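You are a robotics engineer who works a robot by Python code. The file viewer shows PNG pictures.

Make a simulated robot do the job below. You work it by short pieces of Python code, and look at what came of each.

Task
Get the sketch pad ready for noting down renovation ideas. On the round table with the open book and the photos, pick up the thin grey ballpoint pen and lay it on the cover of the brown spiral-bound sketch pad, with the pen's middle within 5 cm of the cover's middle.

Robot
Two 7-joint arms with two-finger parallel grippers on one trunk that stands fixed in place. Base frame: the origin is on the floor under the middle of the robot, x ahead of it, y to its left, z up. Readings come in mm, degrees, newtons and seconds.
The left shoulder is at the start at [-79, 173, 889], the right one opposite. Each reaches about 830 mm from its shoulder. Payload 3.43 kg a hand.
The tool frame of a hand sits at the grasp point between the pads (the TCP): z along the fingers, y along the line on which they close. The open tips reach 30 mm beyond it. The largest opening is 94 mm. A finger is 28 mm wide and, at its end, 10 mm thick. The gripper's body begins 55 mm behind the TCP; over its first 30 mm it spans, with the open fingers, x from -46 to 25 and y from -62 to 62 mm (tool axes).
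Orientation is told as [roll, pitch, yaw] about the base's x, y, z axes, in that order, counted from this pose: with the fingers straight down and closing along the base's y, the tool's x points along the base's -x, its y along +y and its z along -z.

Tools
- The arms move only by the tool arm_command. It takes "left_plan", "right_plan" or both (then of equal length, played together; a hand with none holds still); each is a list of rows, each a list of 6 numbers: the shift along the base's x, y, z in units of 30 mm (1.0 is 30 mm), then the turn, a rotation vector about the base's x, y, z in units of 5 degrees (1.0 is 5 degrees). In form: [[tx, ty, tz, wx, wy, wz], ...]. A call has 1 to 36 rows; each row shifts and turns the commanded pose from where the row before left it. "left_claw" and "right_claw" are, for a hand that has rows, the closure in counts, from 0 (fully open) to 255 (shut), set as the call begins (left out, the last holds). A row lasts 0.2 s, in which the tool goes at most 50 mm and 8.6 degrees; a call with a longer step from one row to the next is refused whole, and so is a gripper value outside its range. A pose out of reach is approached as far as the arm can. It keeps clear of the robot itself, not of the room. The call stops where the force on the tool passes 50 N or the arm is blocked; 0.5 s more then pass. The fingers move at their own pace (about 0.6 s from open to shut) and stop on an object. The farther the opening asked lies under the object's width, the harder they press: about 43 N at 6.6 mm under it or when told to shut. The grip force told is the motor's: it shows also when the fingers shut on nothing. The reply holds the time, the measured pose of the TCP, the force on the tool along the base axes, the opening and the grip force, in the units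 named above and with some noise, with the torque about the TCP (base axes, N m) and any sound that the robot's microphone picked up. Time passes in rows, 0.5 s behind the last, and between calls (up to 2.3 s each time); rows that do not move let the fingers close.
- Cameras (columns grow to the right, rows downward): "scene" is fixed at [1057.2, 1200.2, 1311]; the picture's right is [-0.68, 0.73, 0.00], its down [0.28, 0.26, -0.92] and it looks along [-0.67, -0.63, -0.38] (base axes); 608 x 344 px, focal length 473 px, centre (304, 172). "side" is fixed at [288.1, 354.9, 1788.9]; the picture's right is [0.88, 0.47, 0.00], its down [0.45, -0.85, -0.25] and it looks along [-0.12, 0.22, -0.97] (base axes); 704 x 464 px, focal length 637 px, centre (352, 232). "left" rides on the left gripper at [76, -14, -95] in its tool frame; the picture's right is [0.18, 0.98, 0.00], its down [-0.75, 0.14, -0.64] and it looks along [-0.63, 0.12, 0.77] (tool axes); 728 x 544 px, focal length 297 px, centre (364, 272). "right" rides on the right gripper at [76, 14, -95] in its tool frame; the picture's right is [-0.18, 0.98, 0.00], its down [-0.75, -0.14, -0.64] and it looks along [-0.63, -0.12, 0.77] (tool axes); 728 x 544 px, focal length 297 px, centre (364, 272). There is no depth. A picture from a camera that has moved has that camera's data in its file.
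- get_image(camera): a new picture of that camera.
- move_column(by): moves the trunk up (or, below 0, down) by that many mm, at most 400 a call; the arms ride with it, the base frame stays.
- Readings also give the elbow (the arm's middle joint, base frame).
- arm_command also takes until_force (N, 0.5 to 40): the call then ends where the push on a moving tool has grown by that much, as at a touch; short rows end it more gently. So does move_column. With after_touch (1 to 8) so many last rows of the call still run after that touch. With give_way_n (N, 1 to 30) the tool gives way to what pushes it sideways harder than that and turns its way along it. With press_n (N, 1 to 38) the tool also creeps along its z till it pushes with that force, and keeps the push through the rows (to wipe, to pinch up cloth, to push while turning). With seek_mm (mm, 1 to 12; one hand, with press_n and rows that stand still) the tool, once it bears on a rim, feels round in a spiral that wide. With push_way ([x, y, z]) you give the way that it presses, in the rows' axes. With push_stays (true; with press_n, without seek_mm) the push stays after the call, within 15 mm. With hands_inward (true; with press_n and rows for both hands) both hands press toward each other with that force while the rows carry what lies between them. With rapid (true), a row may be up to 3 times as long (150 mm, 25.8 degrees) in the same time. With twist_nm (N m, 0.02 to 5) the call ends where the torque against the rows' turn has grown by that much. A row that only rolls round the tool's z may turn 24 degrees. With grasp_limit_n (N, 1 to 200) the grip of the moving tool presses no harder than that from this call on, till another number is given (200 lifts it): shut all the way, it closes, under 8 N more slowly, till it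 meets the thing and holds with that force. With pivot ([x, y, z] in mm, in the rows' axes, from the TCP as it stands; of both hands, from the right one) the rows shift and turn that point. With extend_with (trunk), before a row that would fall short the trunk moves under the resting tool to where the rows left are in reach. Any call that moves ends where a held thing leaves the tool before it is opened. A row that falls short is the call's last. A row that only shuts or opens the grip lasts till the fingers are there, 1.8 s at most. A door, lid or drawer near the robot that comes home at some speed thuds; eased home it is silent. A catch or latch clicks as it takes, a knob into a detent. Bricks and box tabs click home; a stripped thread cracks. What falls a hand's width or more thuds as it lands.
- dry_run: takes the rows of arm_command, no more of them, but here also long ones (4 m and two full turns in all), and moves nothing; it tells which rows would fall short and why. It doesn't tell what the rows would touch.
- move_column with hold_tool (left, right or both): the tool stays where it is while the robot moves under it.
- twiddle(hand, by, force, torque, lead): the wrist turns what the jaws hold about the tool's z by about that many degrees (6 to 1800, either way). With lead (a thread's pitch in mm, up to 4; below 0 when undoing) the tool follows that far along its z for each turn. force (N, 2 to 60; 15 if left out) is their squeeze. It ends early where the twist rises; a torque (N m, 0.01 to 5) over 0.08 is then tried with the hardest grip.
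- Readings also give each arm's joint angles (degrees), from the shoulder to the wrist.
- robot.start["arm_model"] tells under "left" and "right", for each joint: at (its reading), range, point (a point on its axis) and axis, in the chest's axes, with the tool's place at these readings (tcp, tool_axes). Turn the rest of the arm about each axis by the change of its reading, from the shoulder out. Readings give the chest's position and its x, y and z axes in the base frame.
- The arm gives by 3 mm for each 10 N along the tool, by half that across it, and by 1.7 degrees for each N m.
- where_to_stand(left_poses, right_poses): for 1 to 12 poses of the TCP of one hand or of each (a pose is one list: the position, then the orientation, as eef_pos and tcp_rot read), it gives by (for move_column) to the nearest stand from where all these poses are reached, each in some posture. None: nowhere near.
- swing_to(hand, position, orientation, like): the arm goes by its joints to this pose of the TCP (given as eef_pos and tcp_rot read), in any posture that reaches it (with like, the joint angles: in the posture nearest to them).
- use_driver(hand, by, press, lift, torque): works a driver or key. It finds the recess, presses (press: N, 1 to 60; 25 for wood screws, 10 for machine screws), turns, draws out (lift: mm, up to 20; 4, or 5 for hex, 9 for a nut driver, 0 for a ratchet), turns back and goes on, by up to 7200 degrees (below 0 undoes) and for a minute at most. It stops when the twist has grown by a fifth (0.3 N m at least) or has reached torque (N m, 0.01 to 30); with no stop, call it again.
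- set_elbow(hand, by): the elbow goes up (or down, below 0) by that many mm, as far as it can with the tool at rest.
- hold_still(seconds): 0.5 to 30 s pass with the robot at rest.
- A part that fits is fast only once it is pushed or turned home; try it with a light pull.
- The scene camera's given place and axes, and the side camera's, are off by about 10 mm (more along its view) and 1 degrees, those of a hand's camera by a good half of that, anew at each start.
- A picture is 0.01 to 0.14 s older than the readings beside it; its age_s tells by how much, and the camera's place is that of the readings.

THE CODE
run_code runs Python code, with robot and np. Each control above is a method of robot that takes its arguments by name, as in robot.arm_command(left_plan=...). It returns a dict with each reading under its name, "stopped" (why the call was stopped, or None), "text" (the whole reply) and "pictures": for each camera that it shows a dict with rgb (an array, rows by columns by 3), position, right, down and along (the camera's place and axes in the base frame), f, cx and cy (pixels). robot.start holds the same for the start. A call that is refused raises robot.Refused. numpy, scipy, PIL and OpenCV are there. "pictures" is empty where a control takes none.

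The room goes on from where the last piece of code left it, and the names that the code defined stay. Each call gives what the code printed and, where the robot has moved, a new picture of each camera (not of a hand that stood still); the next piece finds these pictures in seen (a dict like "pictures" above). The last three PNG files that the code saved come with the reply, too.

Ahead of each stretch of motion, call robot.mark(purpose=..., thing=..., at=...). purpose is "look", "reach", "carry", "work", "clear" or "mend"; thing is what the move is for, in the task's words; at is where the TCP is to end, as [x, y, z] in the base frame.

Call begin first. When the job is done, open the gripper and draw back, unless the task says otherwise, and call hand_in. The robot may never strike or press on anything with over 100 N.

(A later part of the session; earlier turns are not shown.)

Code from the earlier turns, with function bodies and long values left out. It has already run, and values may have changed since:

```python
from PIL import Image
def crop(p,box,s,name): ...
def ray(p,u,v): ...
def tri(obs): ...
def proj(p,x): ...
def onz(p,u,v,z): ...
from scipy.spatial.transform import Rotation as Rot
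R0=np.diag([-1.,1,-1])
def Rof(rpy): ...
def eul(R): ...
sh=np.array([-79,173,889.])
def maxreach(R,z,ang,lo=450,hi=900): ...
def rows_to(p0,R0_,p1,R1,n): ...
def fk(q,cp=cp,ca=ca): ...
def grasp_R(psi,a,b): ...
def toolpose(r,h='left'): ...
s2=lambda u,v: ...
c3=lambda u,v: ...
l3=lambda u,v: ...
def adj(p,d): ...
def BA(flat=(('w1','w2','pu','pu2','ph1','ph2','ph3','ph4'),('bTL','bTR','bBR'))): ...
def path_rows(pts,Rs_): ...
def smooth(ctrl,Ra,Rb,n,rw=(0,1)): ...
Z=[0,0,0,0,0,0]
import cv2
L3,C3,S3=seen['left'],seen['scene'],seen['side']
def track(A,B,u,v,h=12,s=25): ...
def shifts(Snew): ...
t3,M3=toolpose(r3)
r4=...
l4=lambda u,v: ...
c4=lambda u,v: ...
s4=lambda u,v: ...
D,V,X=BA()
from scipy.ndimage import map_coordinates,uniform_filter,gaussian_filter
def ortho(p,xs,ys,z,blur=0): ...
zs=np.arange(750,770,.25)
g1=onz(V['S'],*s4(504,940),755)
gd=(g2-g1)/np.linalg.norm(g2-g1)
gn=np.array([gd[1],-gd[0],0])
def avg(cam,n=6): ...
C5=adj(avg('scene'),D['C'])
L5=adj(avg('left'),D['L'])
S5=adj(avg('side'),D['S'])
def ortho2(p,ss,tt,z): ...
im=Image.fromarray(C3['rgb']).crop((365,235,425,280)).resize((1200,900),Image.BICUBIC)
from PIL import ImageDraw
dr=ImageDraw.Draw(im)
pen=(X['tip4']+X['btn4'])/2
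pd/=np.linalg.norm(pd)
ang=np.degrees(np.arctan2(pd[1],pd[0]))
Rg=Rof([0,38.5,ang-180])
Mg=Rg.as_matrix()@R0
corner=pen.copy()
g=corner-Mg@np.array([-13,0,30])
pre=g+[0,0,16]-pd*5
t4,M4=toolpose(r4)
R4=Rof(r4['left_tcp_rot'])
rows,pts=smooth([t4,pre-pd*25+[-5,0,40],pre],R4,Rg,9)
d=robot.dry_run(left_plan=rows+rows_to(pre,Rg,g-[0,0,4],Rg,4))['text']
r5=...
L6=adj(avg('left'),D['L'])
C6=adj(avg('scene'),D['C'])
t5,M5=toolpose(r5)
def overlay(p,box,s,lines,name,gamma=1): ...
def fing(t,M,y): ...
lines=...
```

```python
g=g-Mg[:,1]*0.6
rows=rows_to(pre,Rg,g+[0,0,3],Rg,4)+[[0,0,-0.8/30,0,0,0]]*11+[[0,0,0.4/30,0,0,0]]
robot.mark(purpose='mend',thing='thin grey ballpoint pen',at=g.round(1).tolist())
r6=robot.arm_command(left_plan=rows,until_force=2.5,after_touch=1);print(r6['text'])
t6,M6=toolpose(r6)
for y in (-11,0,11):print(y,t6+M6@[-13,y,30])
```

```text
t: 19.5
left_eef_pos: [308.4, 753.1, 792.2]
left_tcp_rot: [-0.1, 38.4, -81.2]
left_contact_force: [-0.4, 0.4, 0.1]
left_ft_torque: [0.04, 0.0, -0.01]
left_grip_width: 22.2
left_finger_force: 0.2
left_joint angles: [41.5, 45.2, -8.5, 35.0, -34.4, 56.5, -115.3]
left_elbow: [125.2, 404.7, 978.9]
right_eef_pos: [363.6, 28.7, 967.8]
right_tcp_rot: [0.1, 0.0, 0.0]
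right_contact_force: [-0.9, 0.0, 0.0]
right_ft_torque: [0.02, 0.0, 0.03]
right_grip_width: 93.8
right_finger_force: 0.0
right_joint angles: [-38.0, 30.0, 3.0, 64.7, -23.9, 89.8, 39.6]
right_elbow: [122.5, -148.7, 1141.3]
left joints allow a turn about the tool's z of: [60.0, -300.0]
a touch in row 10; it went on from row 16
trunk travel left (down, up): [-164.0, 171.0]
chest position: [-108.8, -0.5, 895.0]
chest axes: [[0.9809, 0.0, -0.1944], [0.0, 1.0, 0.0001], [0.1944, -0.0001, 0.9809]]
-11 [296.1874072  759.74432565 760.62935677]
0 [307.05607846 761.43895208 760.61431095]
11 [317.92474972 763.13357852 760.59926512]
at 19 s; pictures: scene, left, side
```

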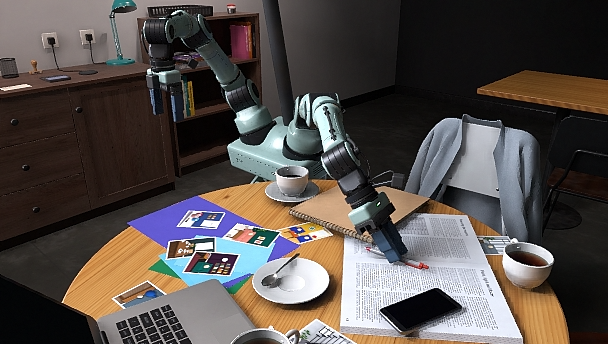

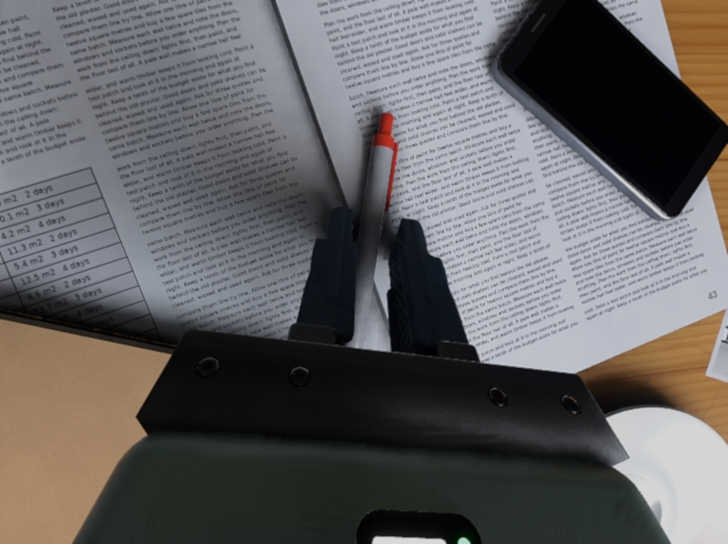

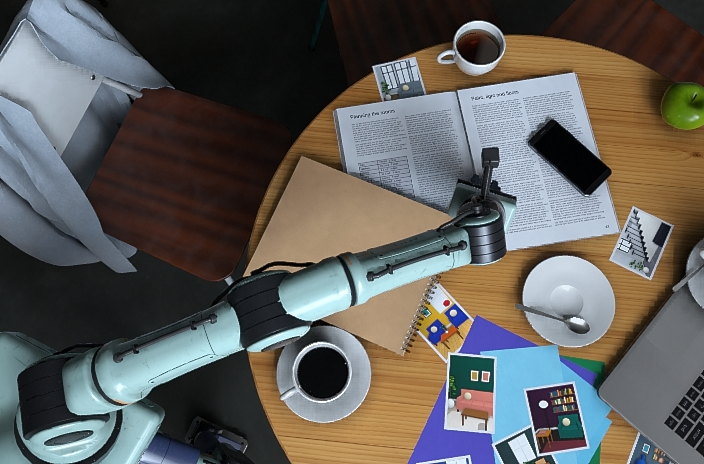

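```python
L7,C7=seen['left'],seen['scene']
rows=[[0,0,-0.3/30,0,0,0]]*2+[Z]*3
r7=robot.arm_command(left_plan=rows,left_claw=255,grasp_limit_n=7);print(r7['text'])
t7,M7=toolpose(r7)
for y in (-5,5):print(y,t7+M7@[-13,y,30])
```

```text
t: 21.4
left_eef_pos: [308.5, 752.9, 792.0]
left_tcp_rot: [0.0, 38.4, -81.2]
left_contact_force: [0.2, -0.3, 1.0]
left_mean force: [0.09, -0.02, 1.24]
left_ft_torque: [0.05, 0.0, -0.01]
left_grip_width: 9.9
left_finger_force: 7.5
left_joint angles: [41.4, 45.1, -8.6, 35.3, -34.5, 56.3, -115.1]
left_elbow: [127.8, 404.8, 983.6]
right_eef_pos: [363.6, 28.6, 967.8]
right_tcp_rot: [0.1, 0.0, 0.0]
right_contact_force: [-0.5, -0.2, -0.2]
right_mean force: [-0.29, -0.03, -0.07]
right_ft_torque: [-0.01, 0.02, 0.02]
right_grip_width: 93.8
right_finger_force: 0.0
right_joint angles: [-38.0, 30.0, 3.0, 64.7, -23.9, 89.8, 39.6]
right_elbow: [122.5, -148.7, 1141.3]
left joints allow a turn about the tool's z of: [60.0, -300.0]
trunk travel left (down, up): [-164.0, 171.0]
chest position: [-108.8, -0.5, 895.0]
chest axes: [[0.9809, 0.0, -0.1944], [0.0, 1.0, 0.0001], [0.1944, -0.0001, 0.9809]]
-5 [302.2666757  760.48206127 760.41427514]
5 [312.14895952 762.01191963 760.41427514]
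at 21 s; pictures: scene, left, side
```

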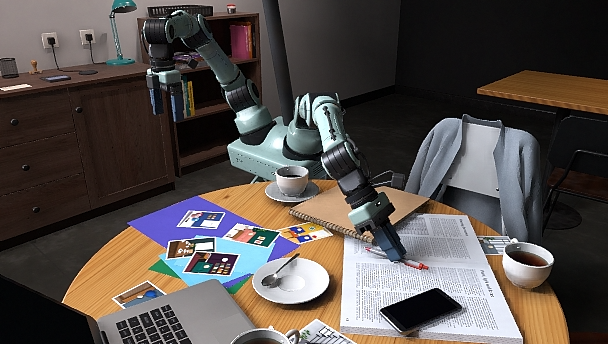

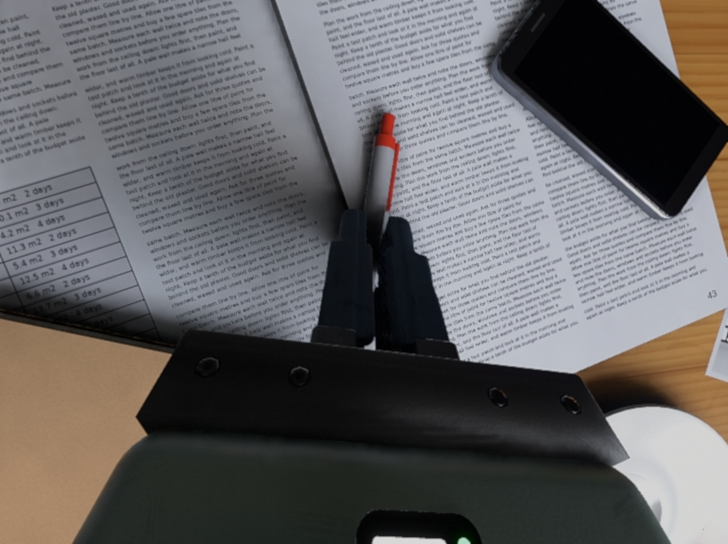

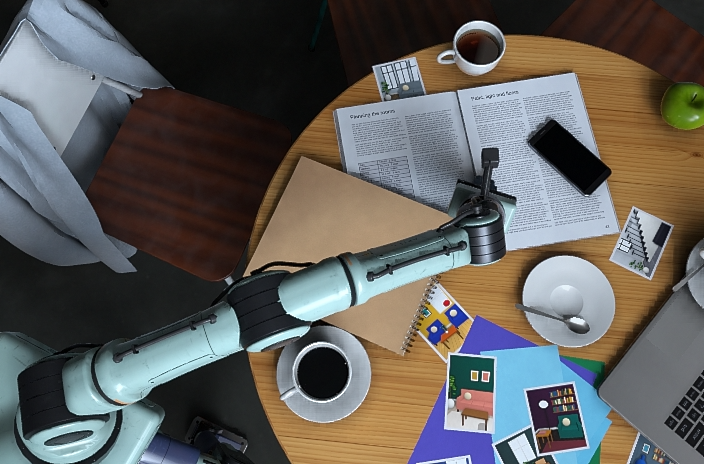

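```python
L8,C8=seen['left'],seen['scene']
robot.mark(purpose='carry',thing='thin grey ballpoint pen',at=[154,558,800])
rows,_=smooth([t7,t7+[0,0,28]-pd*3],Rg,Rg,6)
r8=robot.arm_command(left_plan=rows);print(r8['text'])
```

```text
t: 23.0
left_eef_pos: [308.4, 750.6, 820.7]
left_tcp_rot: [-0.1, 38.4, -81.2]
left_contact_force: [-0.4, -0.7, 0.8]
left_ft_torque: [0.01, -0.02, -0.01]
left_grip_width: 9.9
left_finger_force: 7.1
left_joint angles: [41.2, 43.5, -8.1, 33.3, -33.9, 59.6, -117.3]
left_elbow: [124.5, 402.7, 991.8]
right_eef_pos: [363.7, 28.7, 967.8]
right_tcp_rot: [0.1, 0.0, 0.0]
right_contact_force: [-0.1, 0.1, 0.1]
right_ft_torque: [0.01, -0.01, 0.02]
right_grip_width: 93.8
right_finger_force: 0.1
right_joint angles: [-38.0, 30.0, 3.0, 64.7, -23.9, 89.8, 39.6]
right_elbow: [122.5, -148.7, 1141.3]
left joints allow a turn about the tool's z of: [60.0, -300.0]
trunk travel left (down, up): [-164.0, 171.0]
chest position: [-108.7, -0.4, 895.0]
chest axes: [[0.9809, 0.0, -0.1944], [0.0, 1.0, 0.0], [0.1944, 0.0, 0.9809]]
at 23 s; pictures: scene, left, side
```

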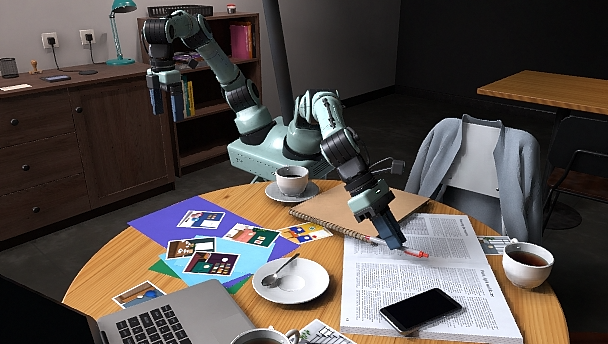

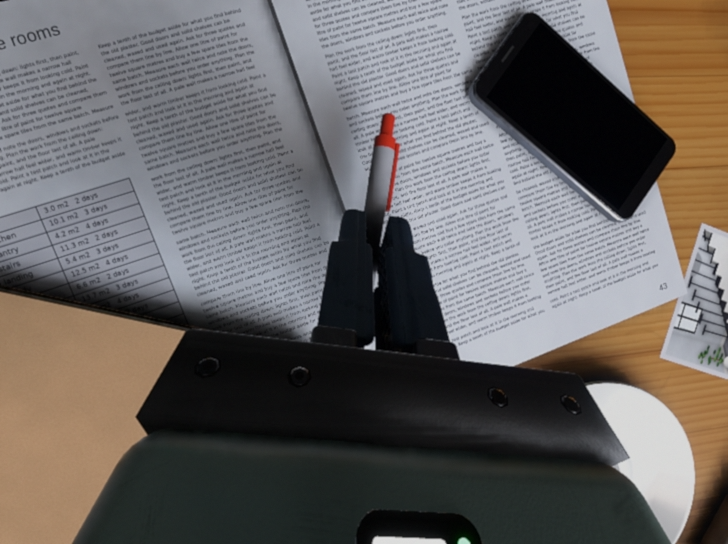

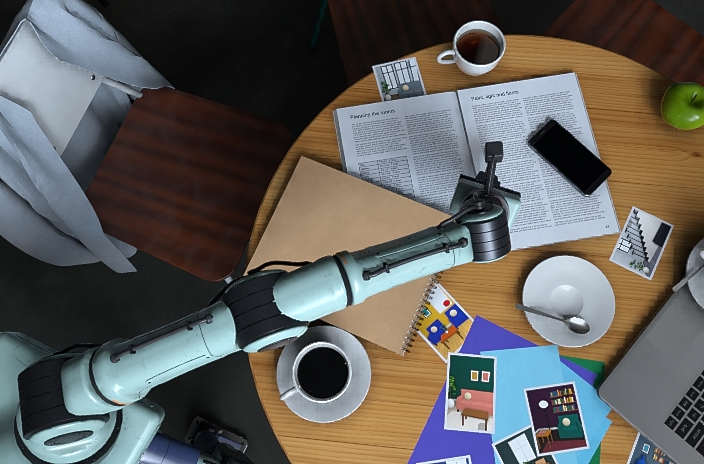

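```python
t8,M8=toolpose(r8)
mid_t=M7.T@(pen-t7);mid_t[1]=0;ax_t=M7.T@pd;ax_t[1]=0;ax_t/=np.linalg.norm(ax_t);print(mid_t,ax_t)
Pc=np.array([X[k] for k in 'ABCD'])+[3.5,3,0];cen=Pc.mean(0)
nrm=np.linalg.svd(Pc-cen)[2][2];nrm*=np.sign(nrm[2])
th=np.radians(68);e=np.array([np.cos(th),np.sin(th),0]);e-=nrm*(e@nrm);e/=np.linalg.norm(e)
yt=np.array([0,1.,0])
Ft=np.array([yt,ax_t,np.cross(yt,ax_t)]).T;Fw=np.array([np.cross(e,nrm),e,nrm]).T
Mp=Fw@Ft.T;Rp=Rot.from_matrix(Mp@R0)
place=cen+nrm*5.8-Mp@mid_t;hover=place+[0,0,9]
print(cen,place,eul(Rp))
c8=t7+[0,0,28]-pd*3
rows,pts=smooth([c8,c8+[-15,-35,25],hover+[15,20,35],hover],Rg,Rp,16,rw=(0.15,1))
print(np.round(pts))
d=robot.dry_run(left_plan=rows+rows_to(hover,Rp,place,Rp,2))['text'];print(d)
if d.startswith('every'):
    robot.mark(purpose='carry',thing='thin grey ballpoint pen',at=place.round(1).tolist())
    r9=robot.arm_command(left_plan=rows);print(r9['text'])
```

```text
[-10.97418968   0.          27.79193435] [0.78369346 0.         0.62114778]
[159.36523223 564.39109941 766.7216163 ] [155.00441757 555.02907942 800.65574306] [1.2, 41.2, -111.2]
[[309. 750. 820.]
 [308. 749. 821.]
 [306. 745. 823.]
 [302. 738. 826.]
 [295. 727. 830.]
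 [284. 711. 833.]
 [269. 692. 836.]
 [251. 670. 837.]
 [232. 647. 837.]
 [213. 624. 836.]
 [195. 603. 833.]
 [180. 585. 829.]
 [169. 572. 824.]
 [162. 563. 818.]
 [158. 558. 814.]
 [156. 556. 811.]
 [155. 555. 810.]]
every row is in reach
t: 26.7
left_eef_pos: [153.8, 554.8, 807.4]
left_tcp_rot: [1.0, 40.6, -111.3]
left_contact_force: [0.5, -0.5, -1.2]
left_ft_torque: [-0.02, -0.01, 0.0]
left_grip_width: 9.9
left_finger_force: 6.9
left_joint angles: [28.8, -8.0, -20.7, 130.6, -114.0, 15.6, -57.8]
left_elbow: [-37.3, 291.2, 1190.3]
right_eef_pos: [363.7, 28.8, 967.8]
right_tcp_rot: [0.1, 0.0, 0.0]
right_contact_force: [0.6, 0.4, 0.1]
right_ft_torque: [0.02, 0.03, 0.0]
right_grip_width: 93.8
right_finger_force: 0.1
right_joint angles: [-38.0, 30.0, 3.0, 64.7, -23.9, 89.8, 39.6]
right_elbow: [122.5, -148.7, 1141.3]
left joints allow a turn about the tool's z of: [120.0, -250.0]
trunk travel left (down, up): [-164.0, 171.0]
chest position: [-108.7, -0.4, 895.0]
chest axes: [[0.9809, 0.0, -0.1945], [0.0, 1.0, 0.0], [0.1945, 0.0, 0.9809]]
at 27 s; pictures: scene, left, side
```

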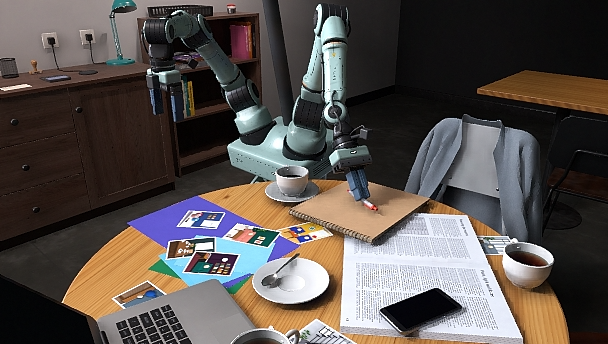

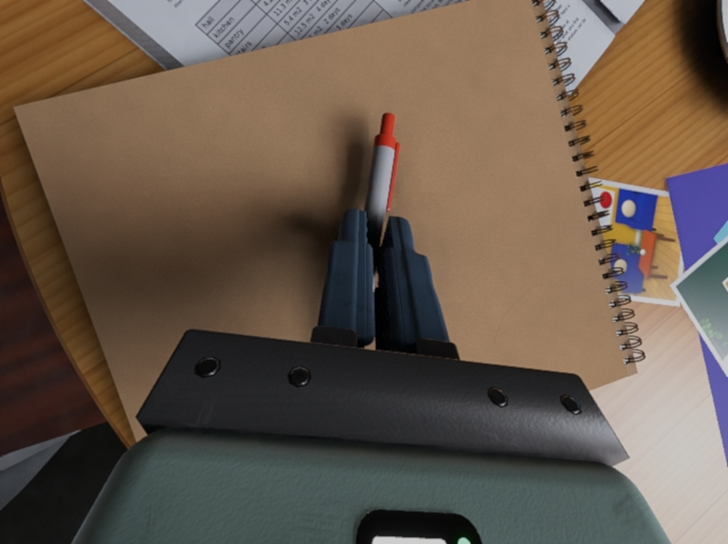

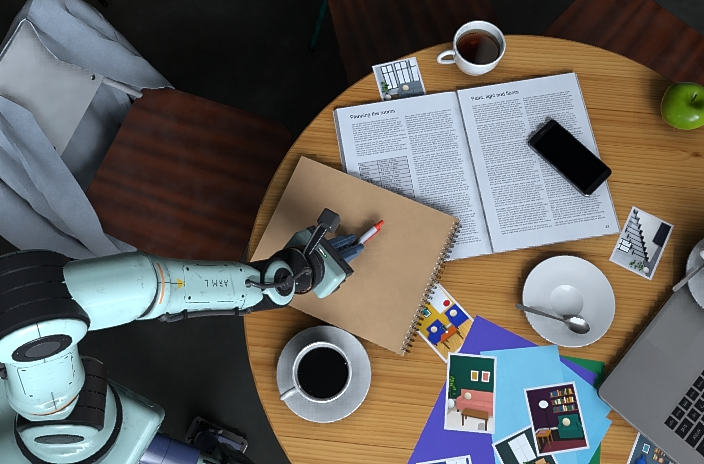

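```python
rows=[[0,0,-2/30,0,0,0]]*2+[[0,0,-1/30,0,0,0]]*11+[[0,0,0.7/30,0,0,0]]
r10=robot.arm_command(left_plan=rows,until_force=2,after_touch=1);print(r10['text'])
```

```text
t: 29.6
left_eef_pos: [154.3, 555.4, 801.4]
left_tcp_rot: [1.1, 40.9, -111.2]
left_contact_force: [0.2, 0.1, -1.0]
left_ft_torque: [-0.02, 0.0, -0.02]
left_grip_width: 9.9
left_finger_force: 7.4
left_joint angles: [27.7, -6.9, -22.3, 130.9, -120.0, 15.8, -51.6]
left_elbow: [-30.5, 290.5, 1186.6]
right_eef_pos: [363.7, 28.7, 967.8]
right_tcp_rot: [0.1, 0.0, 0.0]
right_contact_force: [-0.5, -0.4, 0.0]
right_ft_torque: [0.0, -0.01, 0.01]
right_grip_width: 93.8
right_finger_force: 0.0
right_joint angles: [-38.0, 30.0, 3.0, 64.7, -23.9, 89.8, 39.6]
right_elbow: [122.5, -148.7, 1141.3]
left joints allow a turn about the tool's z of: [130.0, -270.0]
a touch in row 9; it went on from row 14
trunk travel left (down, up): [-164.0, 171.0]
chest position: [-108.7, -0.4, 895.0]
chest axes: [[0.9809, 0.0, -0.1944], [0.0, 1.0, 0.0], [0.1944, 0.0, 0.9809]]
at 30 s; pictures: scene, left, side
```

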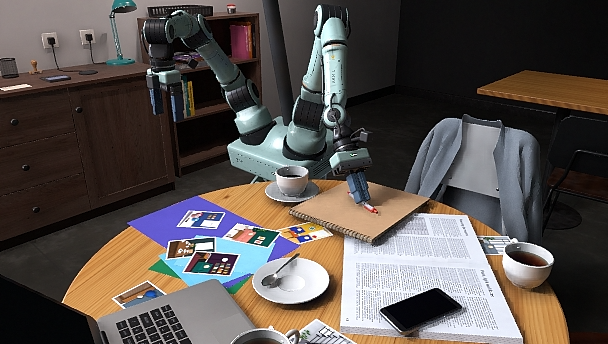

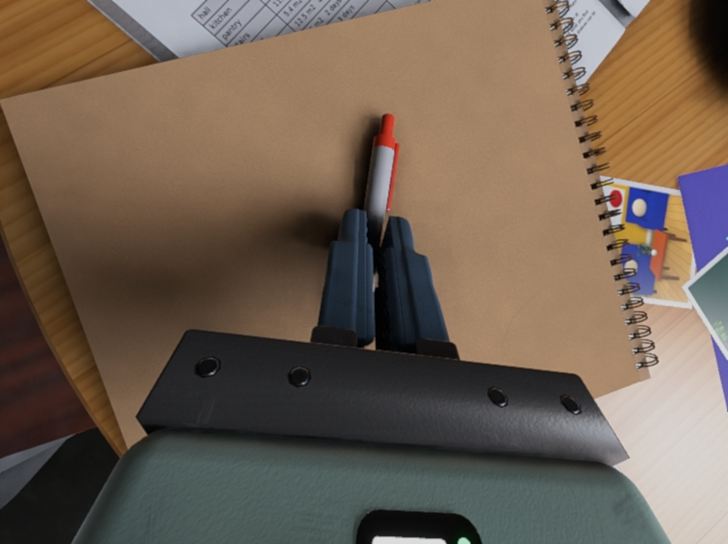

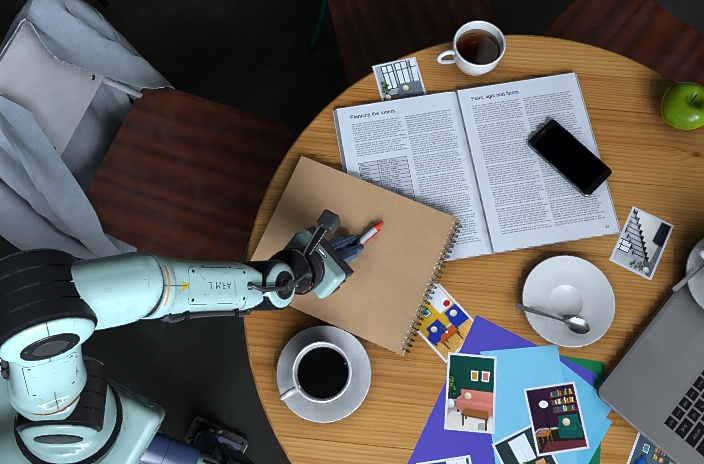

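```python
t10,M10=toolpose(r10);end=t10+[-15,-10,140]
rows,_=smooth([t10,t10+[0,0,50],end],Rp,Rp,8)
rows=[Z,[0,0,0.7/30,0,0,0]]+rows
d=robot.dry_run(left_plan=rows)['text'];print(d)
if d.startswith('every'):
    robot.mark(purpose='clear',thing='thin grey ballpoint pen',at=end.round(1).tolist())
    r11=robot.arm_command(left_plan=rows,left_claw=0);print(r11['text'])
```

```text
every row is in reach
t: 32.6
left_eef_pos: [139.4, 544.7, 942.9]
left_tcp_rot: [1.1, 40.9, -111.2]
left_contact_force: [0.2, -0.2, 0.2]
left_ft_torque: [0.02, 0.03, 0.0]
left_grip_width: 94.1
left_finger_force: 0.1
left_joint angles: [20.4, -27.5, -18.8, 121.8, -56.9, 33.4, -120.3]
left_elbow: [-134.9, 247.0, 1200.3]
right_eef_pos: [363.7, 28.8, 967.8]
right_tcp_rot: [0.1, 0.0, 0.0]
right_contact_force: [-0.4, -0.8, 0.1]
right_ft_torque: [0.01, 0.01, -0.01]
right_grip_width: 93.8
right_finger_force: 0.1
right_joint angles: [-38.0, 30.0, 3.0, 64.7, -23.9, 89.8, 39.6]
right_elbow: [122.5, -148.7, 1141.3]
left joints allow a turn about the tool's z of: [60.0, -360.0]
trunk travel left (down, up): [-164.0, 171.0]
chest position: [-108.7, -0.4, 895.0]
chest axes: [[0.9809, 0.0, -0.1944], [0.0, 1.0, 0.0], [0.1944, 0.0, 0.9809]]
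at 33 s; pictures: scene, left, side
```

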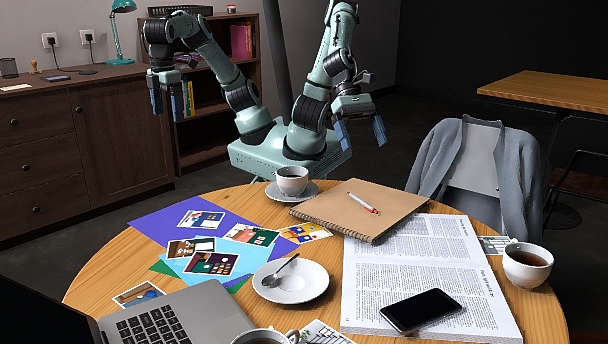

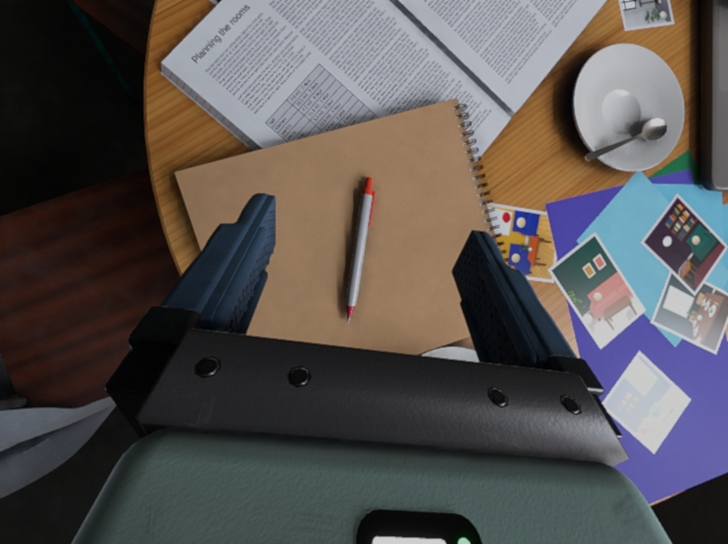

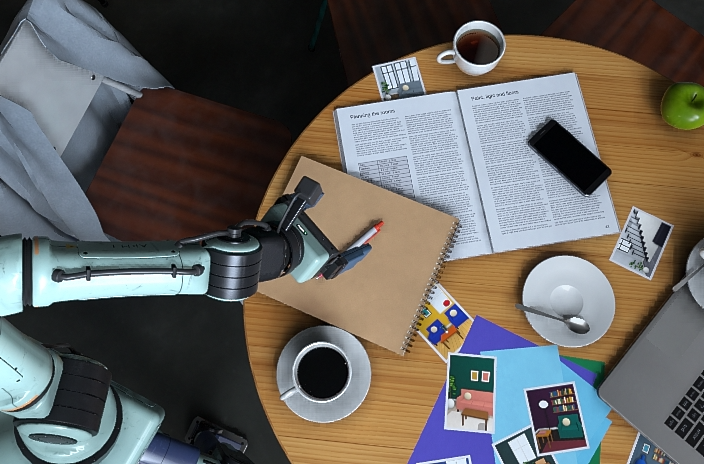

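```python
Lf=adj(seen['left'],D['L'])
def onpl(p,u,v,h):
    o,d=ray(p,u,v);return o+d*((cen+nrm*h-o)@nrm)/(d@nrm)
a=onpl(Lf,369.5,177.5,5.5);b=onpl(Lf,349,325,5.5);m=(a+b)/2
print(a,b,np.linalg.norm(a-b),m,np.linalg.norm((m-cen)[:2]))
print(onpl(Lf,174,172,0),Pc[0],onpl(Lf,458,99,0),Pc[1])
shifts(seen['side'])
```

```text
[186.22535794 631.14051166 775.70717495] [132.63866238 494.10471297 768.61698581] 147.31128552534148 [159.43201016 562.62261232 772.16208038] 1.769747411968403
[  8.32576214 674.71449219 766.06657832] [  6.16898001 673.92433908 765.99563092] [295.68990613 691.72254592 776.14531354] [293.27582215 695.97124713 776.20120194]
bTL [12.3  8.   0. ] 0.87
bTR [15.9  3.7  0. ] 0.97
bBR [ 0.1 -8.3  0. ] 0.66
phone [14.2  3.1  0. ] 0.98
photo [4.8 2.5 0. ] 0.99
padA [4.1 4.2 0. ] 0.88
padC [3.2 1.6 0. ] 0.91
cup [0. 0. 0.] 1.0
cup2 [0.5 1.5 0. ] 0.75
yellow [0. 0. 0.] 1.0
at 33 s; pictures: none, as the robot has not moved
```

Request:
hand_in()

```text
Handed in.
```

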